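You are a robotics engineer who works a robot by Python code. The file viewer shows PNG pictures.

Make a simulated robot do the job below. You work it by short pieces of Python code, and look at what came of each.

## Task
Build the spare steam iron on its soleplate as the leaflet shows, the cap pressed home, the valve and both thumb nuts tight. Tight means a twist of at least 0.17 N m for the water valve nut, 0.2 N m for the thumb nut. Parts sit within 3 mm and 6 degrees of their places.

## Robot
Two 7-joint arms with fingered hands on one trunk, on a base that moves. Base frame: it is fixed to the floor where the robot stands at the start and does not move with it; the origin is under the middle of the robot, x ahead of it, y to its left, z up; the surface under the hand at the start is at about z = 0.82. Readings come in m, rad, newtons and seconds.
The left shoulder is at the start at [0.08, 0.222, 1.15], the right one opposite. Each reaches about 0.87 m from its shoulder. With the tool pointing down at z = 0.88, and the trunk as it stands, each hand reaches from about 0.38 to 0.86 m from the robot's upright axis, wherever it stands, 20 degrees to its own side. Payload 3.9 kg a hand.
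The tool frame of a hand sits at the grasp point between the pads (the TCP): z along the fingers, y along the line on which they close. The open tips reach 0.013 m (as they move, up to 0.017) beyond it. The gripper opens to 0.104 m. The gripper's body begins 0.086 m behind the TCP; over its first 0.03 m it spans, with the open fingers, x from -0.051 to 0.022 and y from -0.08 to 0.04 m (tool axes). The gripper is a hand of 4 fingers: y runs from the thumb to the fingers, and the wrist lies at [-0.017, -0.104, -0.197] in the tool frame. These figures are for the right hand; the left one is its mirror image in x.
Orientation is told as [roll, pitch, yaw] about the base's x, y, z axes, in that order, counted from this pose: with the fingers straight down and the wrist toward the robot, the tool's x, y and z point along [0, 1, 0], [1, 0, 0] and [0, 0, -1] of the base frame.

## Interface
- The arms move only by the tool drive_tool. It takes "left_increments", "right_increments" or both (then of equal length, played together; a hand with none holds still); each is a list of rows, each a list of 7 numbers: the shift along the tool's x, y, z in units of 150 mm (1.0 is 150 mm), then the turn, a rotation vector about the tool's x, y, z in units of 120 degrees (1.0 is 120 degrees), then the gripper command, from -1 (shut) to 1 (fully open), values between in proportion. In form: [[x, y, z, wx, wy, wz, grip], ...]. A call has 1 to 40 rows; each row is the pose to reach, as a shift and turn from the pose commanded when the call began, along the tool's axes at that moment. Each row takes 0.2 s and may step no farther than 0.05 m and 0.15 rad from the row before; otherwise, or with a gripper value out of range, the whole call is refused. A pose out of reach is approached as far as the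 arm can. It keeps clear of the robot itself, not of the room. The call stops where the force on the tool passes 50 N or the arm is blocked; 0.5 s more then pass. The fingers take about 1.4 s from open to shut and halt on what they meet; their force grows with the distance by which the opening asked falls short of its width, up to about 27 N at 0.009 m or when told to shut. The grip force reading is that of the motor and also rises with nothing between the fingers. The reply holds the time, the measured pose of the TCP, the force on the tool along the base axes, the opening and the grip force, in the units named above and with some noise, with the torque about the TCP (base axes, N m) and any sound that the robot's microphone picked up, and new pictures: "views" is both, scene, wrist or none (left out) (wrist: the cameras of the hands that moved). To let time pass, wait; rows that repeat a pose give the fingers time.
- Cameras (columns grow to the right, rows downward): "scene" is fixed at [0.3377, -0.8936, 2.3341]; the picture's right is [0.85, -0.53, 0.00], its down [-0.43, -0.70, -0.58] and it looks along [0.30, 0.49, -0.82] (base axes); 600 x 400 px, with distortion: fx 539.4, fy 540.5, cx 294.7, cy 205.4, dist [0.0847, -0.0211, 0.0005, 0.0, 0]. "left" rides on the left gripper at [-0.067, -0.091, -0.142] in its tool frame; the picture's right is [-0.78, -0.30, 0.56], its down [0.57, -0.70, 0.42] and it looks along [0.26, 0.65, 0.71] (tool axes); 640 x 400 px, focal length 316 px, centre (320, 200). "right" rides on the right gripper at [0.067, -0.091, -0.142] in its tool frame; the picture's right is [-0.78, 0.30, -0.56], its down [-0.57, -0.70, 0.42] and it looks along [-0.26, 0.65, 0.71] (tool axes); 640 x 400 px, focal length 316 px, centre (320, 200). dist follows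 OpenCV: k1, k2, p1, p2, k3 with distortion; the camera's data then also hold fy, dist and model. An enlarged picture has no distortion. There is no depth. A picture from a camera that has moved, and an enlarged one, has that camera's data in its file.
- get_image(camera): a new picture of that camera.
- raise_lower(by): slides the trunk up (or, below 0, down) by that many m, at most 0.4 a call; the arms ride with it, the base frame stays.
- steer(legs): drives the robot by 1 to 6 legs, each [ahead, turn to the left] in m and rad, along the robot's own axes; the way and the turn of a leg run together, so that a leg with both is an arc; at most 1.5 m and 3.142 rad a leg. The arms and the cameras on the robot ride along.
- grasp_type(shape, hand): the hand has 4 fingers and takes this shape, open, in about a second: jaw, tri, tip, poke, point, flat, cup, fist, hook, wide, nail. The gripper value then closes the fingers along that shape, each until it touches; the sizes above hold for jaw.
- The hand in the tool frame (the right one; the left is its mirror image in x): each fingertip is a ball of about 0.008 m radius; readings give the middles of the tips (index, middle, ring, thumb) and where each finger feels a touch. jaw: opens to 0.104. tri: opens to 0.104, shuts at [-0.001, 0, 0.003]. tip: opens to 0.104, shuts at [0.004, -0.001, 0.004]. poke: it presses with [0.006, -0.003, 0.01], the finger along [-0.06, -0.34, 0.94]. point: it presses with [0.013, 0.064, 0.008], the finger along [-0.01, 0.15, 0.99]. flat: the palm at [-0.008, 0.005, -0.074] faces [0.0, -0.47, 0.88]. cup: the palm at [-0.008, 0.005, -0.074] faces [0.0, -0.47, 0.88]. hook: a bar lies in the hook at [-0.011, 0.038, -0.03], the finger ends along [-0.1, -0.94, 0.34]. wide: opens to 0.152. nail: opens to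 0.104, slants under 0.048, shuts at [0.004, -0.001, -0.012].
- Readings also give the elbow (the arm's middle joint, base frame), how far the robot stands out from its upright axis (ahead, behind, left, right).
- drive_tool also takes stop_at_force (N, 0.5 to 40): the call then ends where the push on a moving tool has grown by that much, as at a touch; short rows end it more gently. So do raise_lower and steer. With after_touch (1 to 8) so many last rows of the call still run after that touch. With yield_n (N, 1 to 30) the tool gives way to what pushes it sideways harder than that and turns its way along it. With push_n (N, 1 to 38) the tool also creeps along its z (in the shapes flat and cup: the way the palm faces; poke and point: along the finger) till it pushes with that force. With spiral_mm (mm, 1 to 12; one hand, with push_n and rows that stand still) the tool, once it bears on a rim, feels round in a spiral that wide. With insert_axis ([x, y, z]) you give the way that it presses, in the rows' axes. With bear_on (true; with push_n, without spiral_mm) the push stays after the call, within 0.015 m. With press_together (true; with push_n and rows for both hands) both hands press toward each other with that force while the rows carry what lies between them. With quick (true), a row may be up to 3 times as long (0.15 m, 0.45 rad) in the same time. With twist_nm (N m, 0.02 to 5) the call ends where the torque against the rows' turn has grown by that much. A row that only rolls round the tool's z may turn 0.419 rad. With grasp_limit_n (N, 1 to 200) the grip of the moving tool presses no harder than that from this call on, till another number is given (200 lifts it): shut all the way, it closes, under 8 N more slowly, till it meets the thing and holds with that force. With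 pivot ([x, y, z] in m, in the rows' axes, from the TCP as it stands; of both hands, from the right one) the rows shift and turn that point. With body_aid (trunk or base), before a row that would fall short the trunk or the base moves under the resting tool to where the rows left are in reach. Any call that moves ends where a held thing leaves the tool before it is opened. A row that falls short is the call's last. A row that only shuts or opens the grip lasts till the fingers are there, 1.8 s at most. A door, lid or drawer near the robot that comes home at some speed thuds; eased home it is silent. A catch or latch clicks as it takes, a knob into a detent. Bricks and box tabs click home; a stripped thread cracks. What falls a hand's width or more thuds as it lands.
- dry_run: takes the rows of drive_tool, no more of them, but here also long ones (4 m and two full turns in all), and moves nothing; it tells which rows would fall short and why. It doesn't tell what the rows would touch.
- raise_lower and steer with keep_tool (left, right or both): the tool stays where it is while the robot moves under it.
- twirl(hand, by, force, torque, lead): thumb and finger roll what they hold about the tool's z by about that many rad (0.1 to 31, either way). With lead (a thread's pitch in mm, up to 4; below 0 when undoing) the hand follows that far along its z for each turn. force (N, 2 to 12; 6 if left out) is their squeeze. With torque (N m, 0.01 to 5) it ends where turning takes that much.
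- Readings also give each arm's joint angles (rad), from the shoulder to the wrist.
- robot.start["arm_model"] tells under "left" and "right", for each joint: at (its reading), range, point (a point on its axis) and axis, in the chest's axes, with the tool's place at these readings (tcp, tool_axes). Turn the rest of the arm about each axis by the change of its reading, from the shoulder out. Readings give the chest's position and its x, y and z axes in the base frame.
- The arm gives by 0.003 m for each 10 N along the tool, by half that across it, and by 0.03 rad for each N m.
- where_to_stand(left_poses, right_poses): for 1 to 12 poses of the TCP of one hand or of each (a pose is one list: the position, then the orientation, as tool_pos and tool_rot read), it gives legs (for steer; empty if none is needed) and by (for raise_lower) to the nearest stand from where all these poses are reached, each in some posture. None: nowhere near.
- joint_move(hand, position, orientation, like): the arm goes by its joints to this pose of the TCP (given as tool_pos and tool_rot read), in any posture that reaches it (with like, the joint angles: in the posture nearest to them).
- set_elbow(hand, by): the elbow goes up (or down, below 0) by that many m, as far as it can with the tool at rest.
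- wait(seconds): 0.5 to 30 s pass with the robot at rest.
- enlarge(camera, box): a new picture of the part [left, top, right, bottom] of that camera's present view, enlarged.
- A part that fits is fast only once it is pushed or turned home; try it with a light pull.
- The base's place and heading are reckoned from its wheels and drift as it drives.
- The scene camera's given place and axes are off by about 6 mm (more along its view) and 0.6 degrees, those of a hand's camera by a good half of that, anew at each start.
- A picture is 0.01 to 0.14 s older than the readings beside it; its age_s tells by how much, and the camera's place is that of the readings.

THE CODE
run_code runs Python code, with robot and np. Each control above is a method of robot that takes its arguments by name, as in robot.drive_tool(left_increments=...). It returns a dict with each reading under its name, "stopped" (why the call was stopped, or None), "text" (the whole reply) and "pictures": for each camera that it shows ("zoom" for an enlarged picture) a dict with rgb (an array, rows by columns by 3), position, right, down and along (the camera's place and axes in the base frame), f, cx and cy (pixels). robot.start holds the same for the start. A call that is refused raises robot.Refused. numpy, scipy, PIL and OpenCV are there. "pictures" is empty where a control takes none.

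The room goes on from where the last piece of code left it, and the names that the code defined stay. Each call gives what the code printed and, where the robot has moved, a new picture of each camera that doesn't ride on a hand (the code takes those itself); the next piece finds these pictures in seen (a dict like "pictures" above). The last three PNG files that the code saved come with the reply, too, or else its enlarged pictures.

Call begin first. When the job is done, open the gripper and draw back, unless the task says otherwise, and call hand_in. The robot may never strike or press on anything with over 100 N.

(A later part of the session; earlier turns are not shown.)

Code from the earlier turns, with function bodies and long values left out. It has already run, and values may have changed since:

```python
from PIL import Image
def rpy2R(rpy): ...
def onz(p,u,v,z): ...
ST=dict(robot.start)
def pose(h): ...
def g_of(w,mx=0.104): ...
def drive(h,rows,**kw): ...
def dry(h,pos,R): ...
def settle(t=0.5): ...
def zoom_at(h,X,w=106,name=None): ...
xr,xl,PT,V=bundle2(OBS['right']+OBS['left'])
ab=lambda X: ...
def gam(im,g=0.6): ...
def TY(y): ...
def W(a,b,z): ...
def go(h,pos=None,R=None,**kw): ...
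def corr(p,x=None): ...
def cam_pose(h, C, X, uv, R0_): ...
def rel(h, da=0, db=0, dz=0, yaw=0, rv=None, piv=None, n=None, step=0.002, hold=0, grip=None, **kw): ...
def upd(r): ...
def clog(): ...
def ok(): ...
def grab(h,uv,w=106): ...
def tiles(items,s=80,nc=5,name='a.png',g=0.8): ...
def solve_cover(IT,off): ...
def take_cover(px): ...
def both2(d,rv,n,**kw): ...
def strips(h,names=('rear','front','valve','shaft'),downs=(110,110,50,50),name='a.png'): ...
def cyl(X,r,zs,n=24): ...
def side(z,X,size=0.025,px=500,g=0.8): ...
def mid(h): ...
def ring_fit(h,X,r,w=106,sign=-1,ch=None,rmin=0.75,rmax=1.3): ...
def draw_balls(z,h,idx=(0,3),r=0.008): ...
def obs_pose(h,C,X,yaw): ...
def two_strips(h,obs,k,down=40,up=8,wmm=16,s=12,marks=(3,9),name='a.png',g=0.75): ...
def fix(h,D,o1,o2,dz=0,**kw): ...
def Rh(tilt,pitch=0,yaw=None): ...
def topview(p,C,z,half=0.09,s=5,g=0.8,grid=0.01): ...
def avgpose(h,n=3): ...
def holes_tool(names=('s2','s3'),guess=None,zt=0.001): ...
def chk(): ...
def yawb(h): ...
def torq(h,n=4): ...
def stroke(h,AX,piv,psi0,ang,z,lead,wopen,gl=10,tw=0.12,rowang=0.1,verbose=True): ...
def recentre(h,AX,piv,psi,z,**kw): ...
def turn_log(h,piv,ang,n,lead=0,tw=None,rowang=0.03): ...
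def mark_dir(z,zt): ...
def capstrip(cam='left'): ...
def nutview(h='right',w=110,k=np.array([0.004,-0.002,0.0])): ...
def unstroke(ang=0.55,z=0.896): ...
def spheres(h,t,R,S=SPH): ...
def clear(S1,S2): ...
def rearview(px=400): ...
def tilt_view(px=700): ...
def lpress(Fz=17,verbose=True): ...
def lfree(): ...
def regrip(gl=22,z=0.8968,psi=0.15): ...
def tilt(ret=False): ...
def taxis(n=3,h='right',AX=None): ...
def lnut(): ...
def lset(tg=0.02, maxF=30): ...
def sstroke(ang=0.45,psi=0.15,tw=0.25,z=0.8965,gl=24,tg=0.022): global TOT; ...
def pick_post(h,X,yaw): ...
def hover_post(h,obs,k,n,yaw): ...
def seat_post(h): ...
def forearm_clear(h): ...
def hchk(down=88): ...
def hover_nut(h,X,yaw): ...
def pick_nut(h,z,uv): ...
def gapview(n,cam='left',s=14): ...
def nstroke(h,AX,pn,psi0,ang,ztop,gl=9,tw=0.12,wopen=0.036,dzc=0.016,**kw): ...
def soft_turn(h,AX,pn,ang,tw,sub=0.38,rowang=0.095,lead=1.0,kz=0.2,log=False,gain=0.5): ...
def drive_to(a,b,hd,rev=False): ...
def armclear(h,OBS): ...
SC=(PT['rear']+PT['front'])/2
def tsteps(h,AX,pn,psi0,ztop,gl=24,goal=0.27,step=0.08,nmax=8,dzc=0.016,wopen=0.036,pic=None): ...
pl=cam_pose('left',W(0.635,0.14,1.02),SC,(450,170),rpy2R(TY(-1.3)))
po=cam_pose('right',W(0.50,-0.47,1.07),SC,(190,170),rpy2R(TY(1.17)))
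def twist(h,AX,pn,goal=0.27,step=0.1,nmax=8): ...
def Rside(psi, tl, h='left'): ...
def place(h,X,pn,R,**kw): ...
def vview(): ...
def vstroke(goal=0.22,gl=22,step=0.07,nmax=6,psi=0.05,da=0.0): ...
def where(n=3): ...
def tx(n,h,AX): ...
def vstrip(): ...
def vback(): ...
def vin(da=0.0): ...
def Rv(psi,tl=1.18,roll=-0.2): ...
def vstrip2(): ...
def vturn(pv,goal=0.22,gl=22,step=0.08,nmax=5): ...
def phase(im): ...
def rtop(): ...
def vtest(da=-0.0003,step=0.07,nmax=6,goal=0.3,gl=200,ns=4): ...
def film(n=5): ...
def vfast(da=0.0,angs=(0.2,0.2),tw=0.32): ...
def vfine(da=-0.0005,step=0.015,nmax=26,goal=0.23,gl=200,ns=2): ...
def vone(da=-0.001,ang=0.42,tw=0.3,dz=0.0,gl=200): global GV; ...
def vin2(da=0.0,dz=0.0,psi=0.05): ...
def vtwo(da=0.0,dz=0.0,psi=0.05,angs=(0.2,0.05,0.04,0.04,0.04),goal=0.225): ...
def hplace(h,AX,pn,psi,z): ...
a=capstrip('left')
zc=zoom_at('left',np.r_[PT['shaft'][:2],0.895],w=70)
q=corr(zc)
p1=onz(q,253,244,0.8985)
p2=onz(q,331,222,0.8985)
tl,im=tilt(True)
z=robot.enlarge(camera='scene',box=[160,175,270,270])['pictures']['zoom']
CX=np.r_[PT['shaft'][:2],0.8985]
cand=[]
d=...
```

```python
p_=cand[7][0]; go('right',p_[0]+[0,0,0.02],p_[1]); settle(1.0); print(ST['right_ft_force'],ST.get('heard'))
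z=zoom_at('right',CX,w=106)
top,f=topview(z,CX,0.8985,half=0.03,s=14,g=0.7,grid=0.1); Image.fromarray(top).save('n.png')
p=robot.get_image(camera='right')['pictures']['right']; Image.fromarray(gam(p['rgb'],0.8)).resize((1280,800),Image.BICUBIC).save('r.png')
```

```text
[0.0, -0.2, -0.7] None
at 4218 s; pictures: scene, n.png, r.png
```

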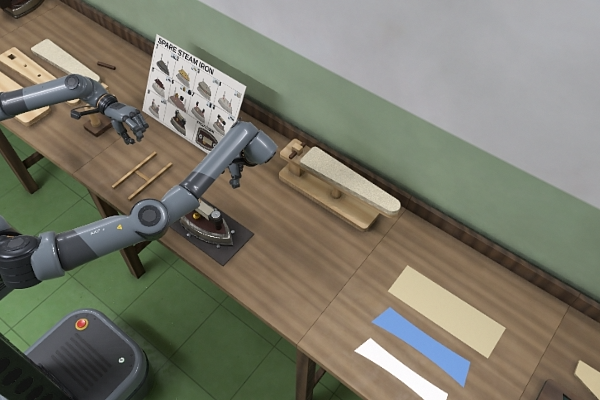

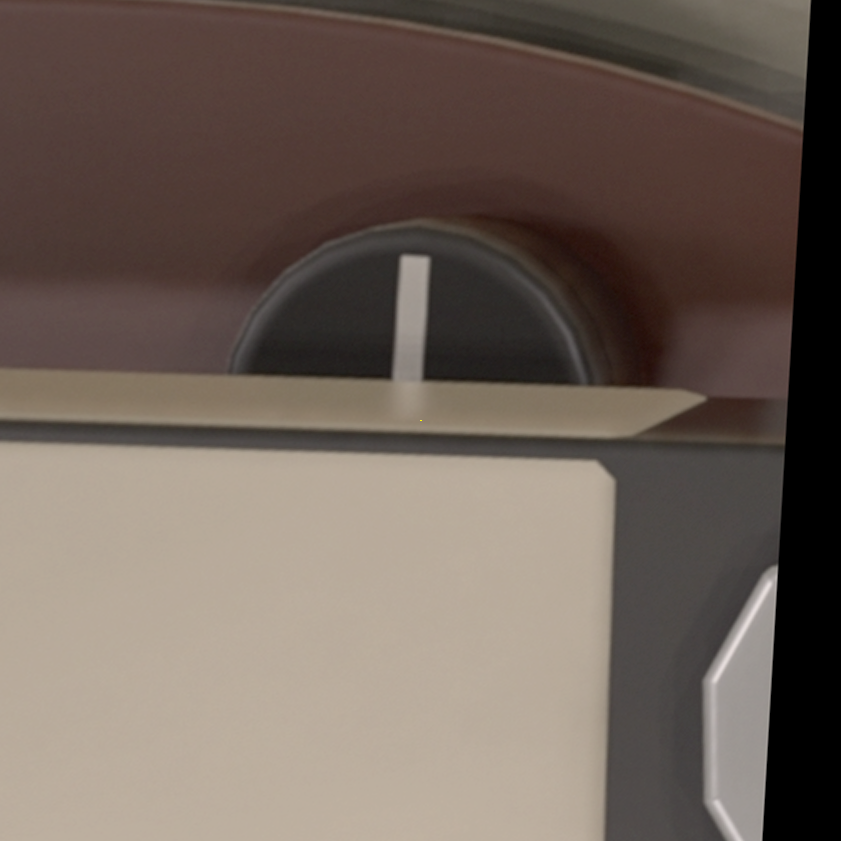

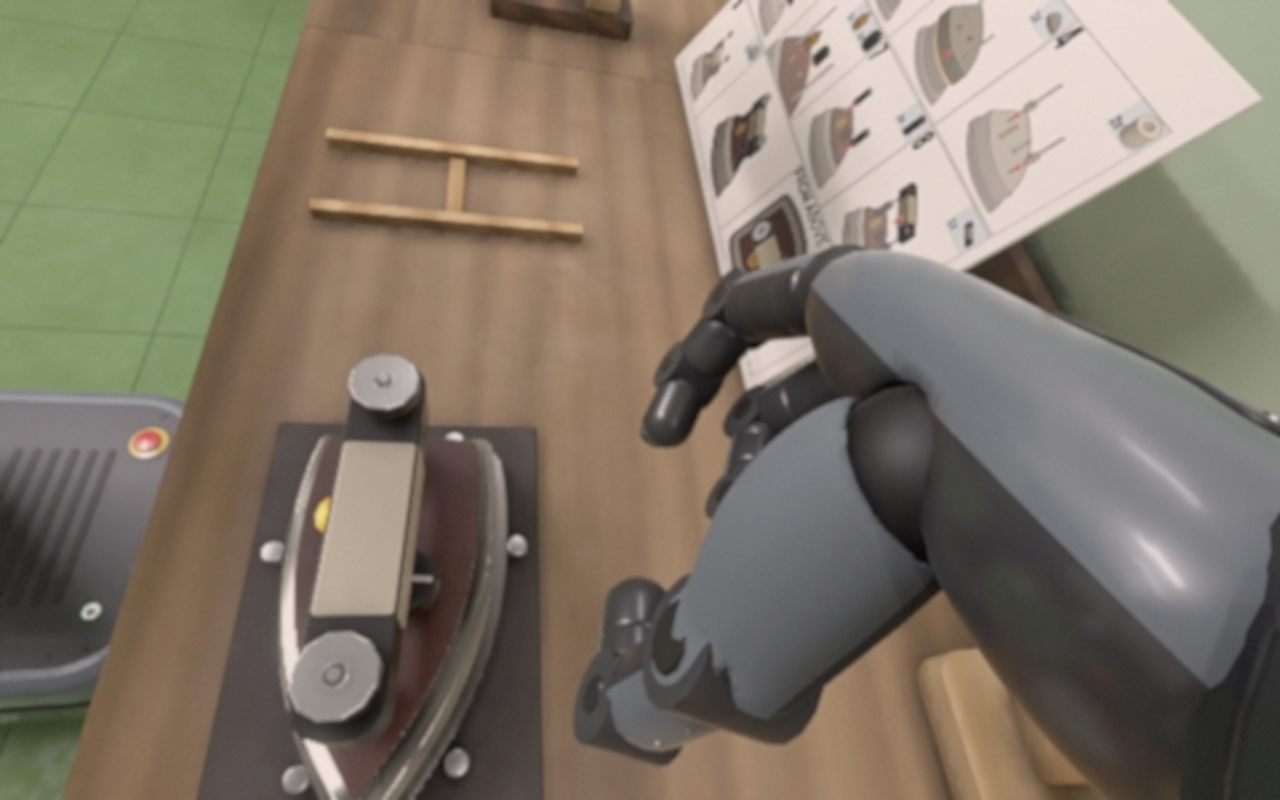

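```python
go('right',po[0]+[0,0,0.06],po[1])
tr=W(0.52,-0.45,1.08); print(dry('right',tr,po[1])[:80])
try: go('right',tr,po[1])
except Exception as e: print(e)
for h in ['left','right']:
    upd(robot.grasp_type(shape='jaw',hand=h)); drive(h,[[0,0,0,0,0,0,1]]*2)
settle(3.0); print(ST.get('heard'),ST['left_grip_width'],ST['right_grip_width'],ST['left_mean force'],ST['right_mean force'],ab(pose('left')[0]),pose('left')[0][2],ab(pose('right')[0]),pose('right')[0][2])
z=robot.enlarge(camera='scene',box=[160,175,270,270])['pictures']['zoom']; Image.fromarray(z['rgb']).resize((z['rgb'].shape[1]*2,z['rgb'].shape[0]*2),Image.BICUBIC).save('s.png')
a=zoom_at('left',SC-[0,0,0.06],w=190); b=zoom_at('right',SC-[0,0,0.06],w=190); Image.fromarray(np.hstack([gam(a['rgb'],0.75),gam(b['rgb'],0.75)])).save('f.png')
```

```text
every row is in reach
right fingertips at the last pose, as now bent (base frame
None 0.0945 0.0961 [0.03, -0.07, 0.01] [-0.08, -0.06, 0.01] [0.6005 0.0825] 1.0829 [ 0.5182 -0.4508] 1.0818
at 4229 s; pictures: scene, s.png, f.png
```

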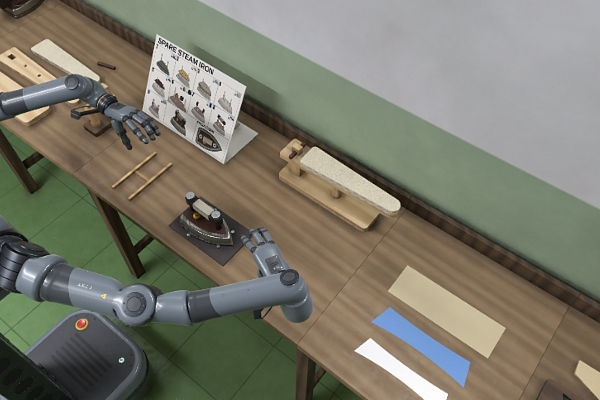

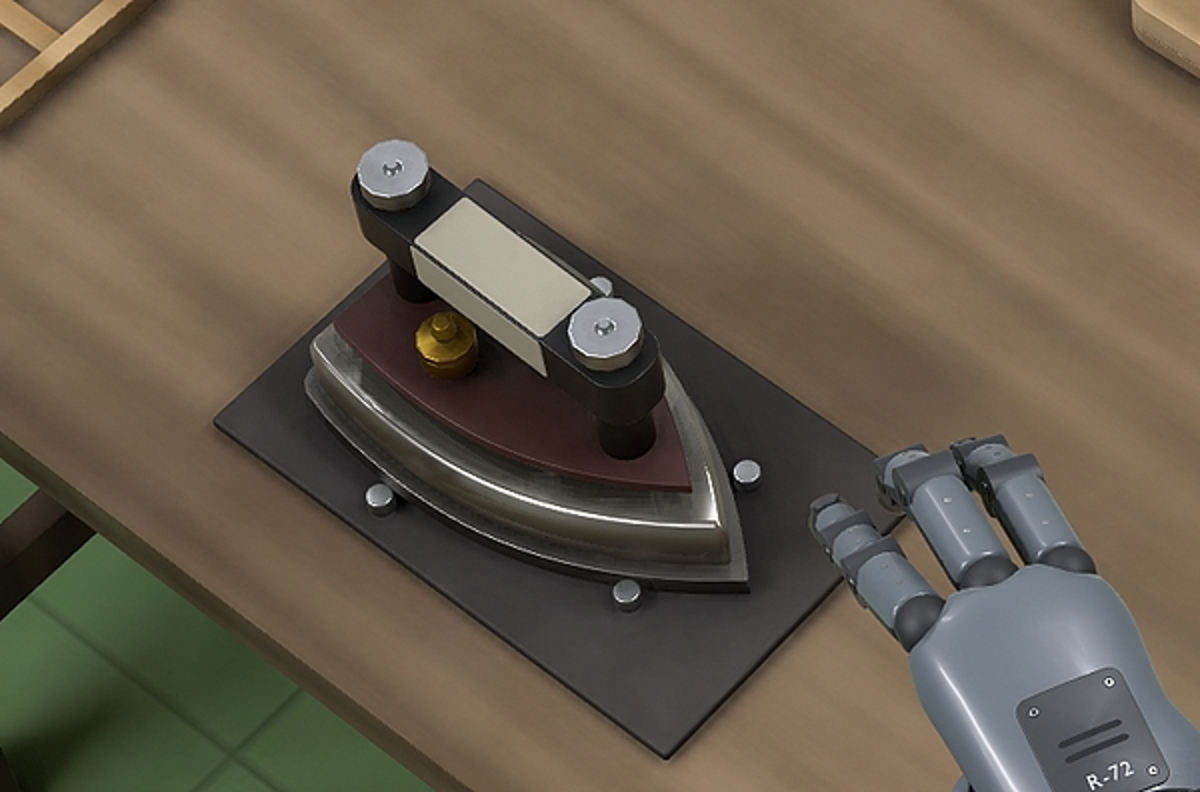

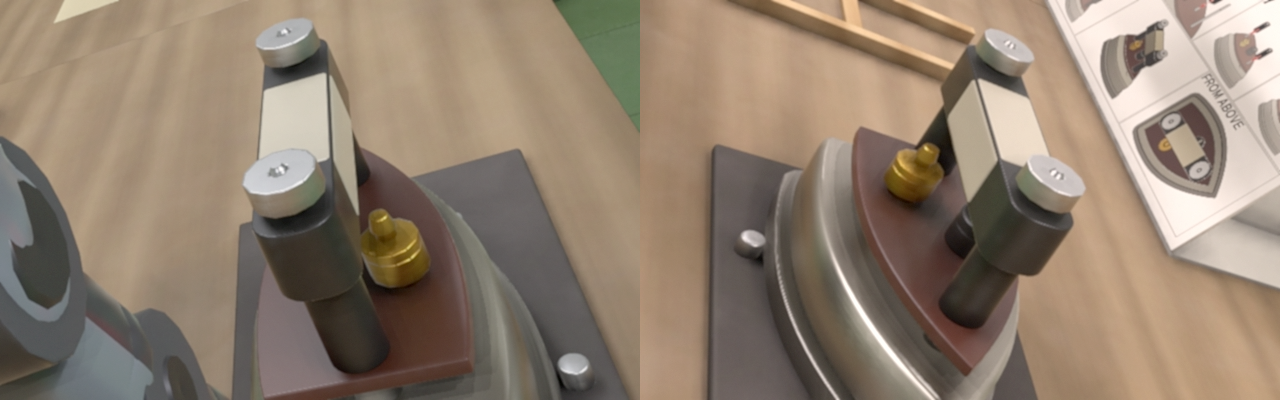

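Request:
hand_in()

```text
Handed in.
```

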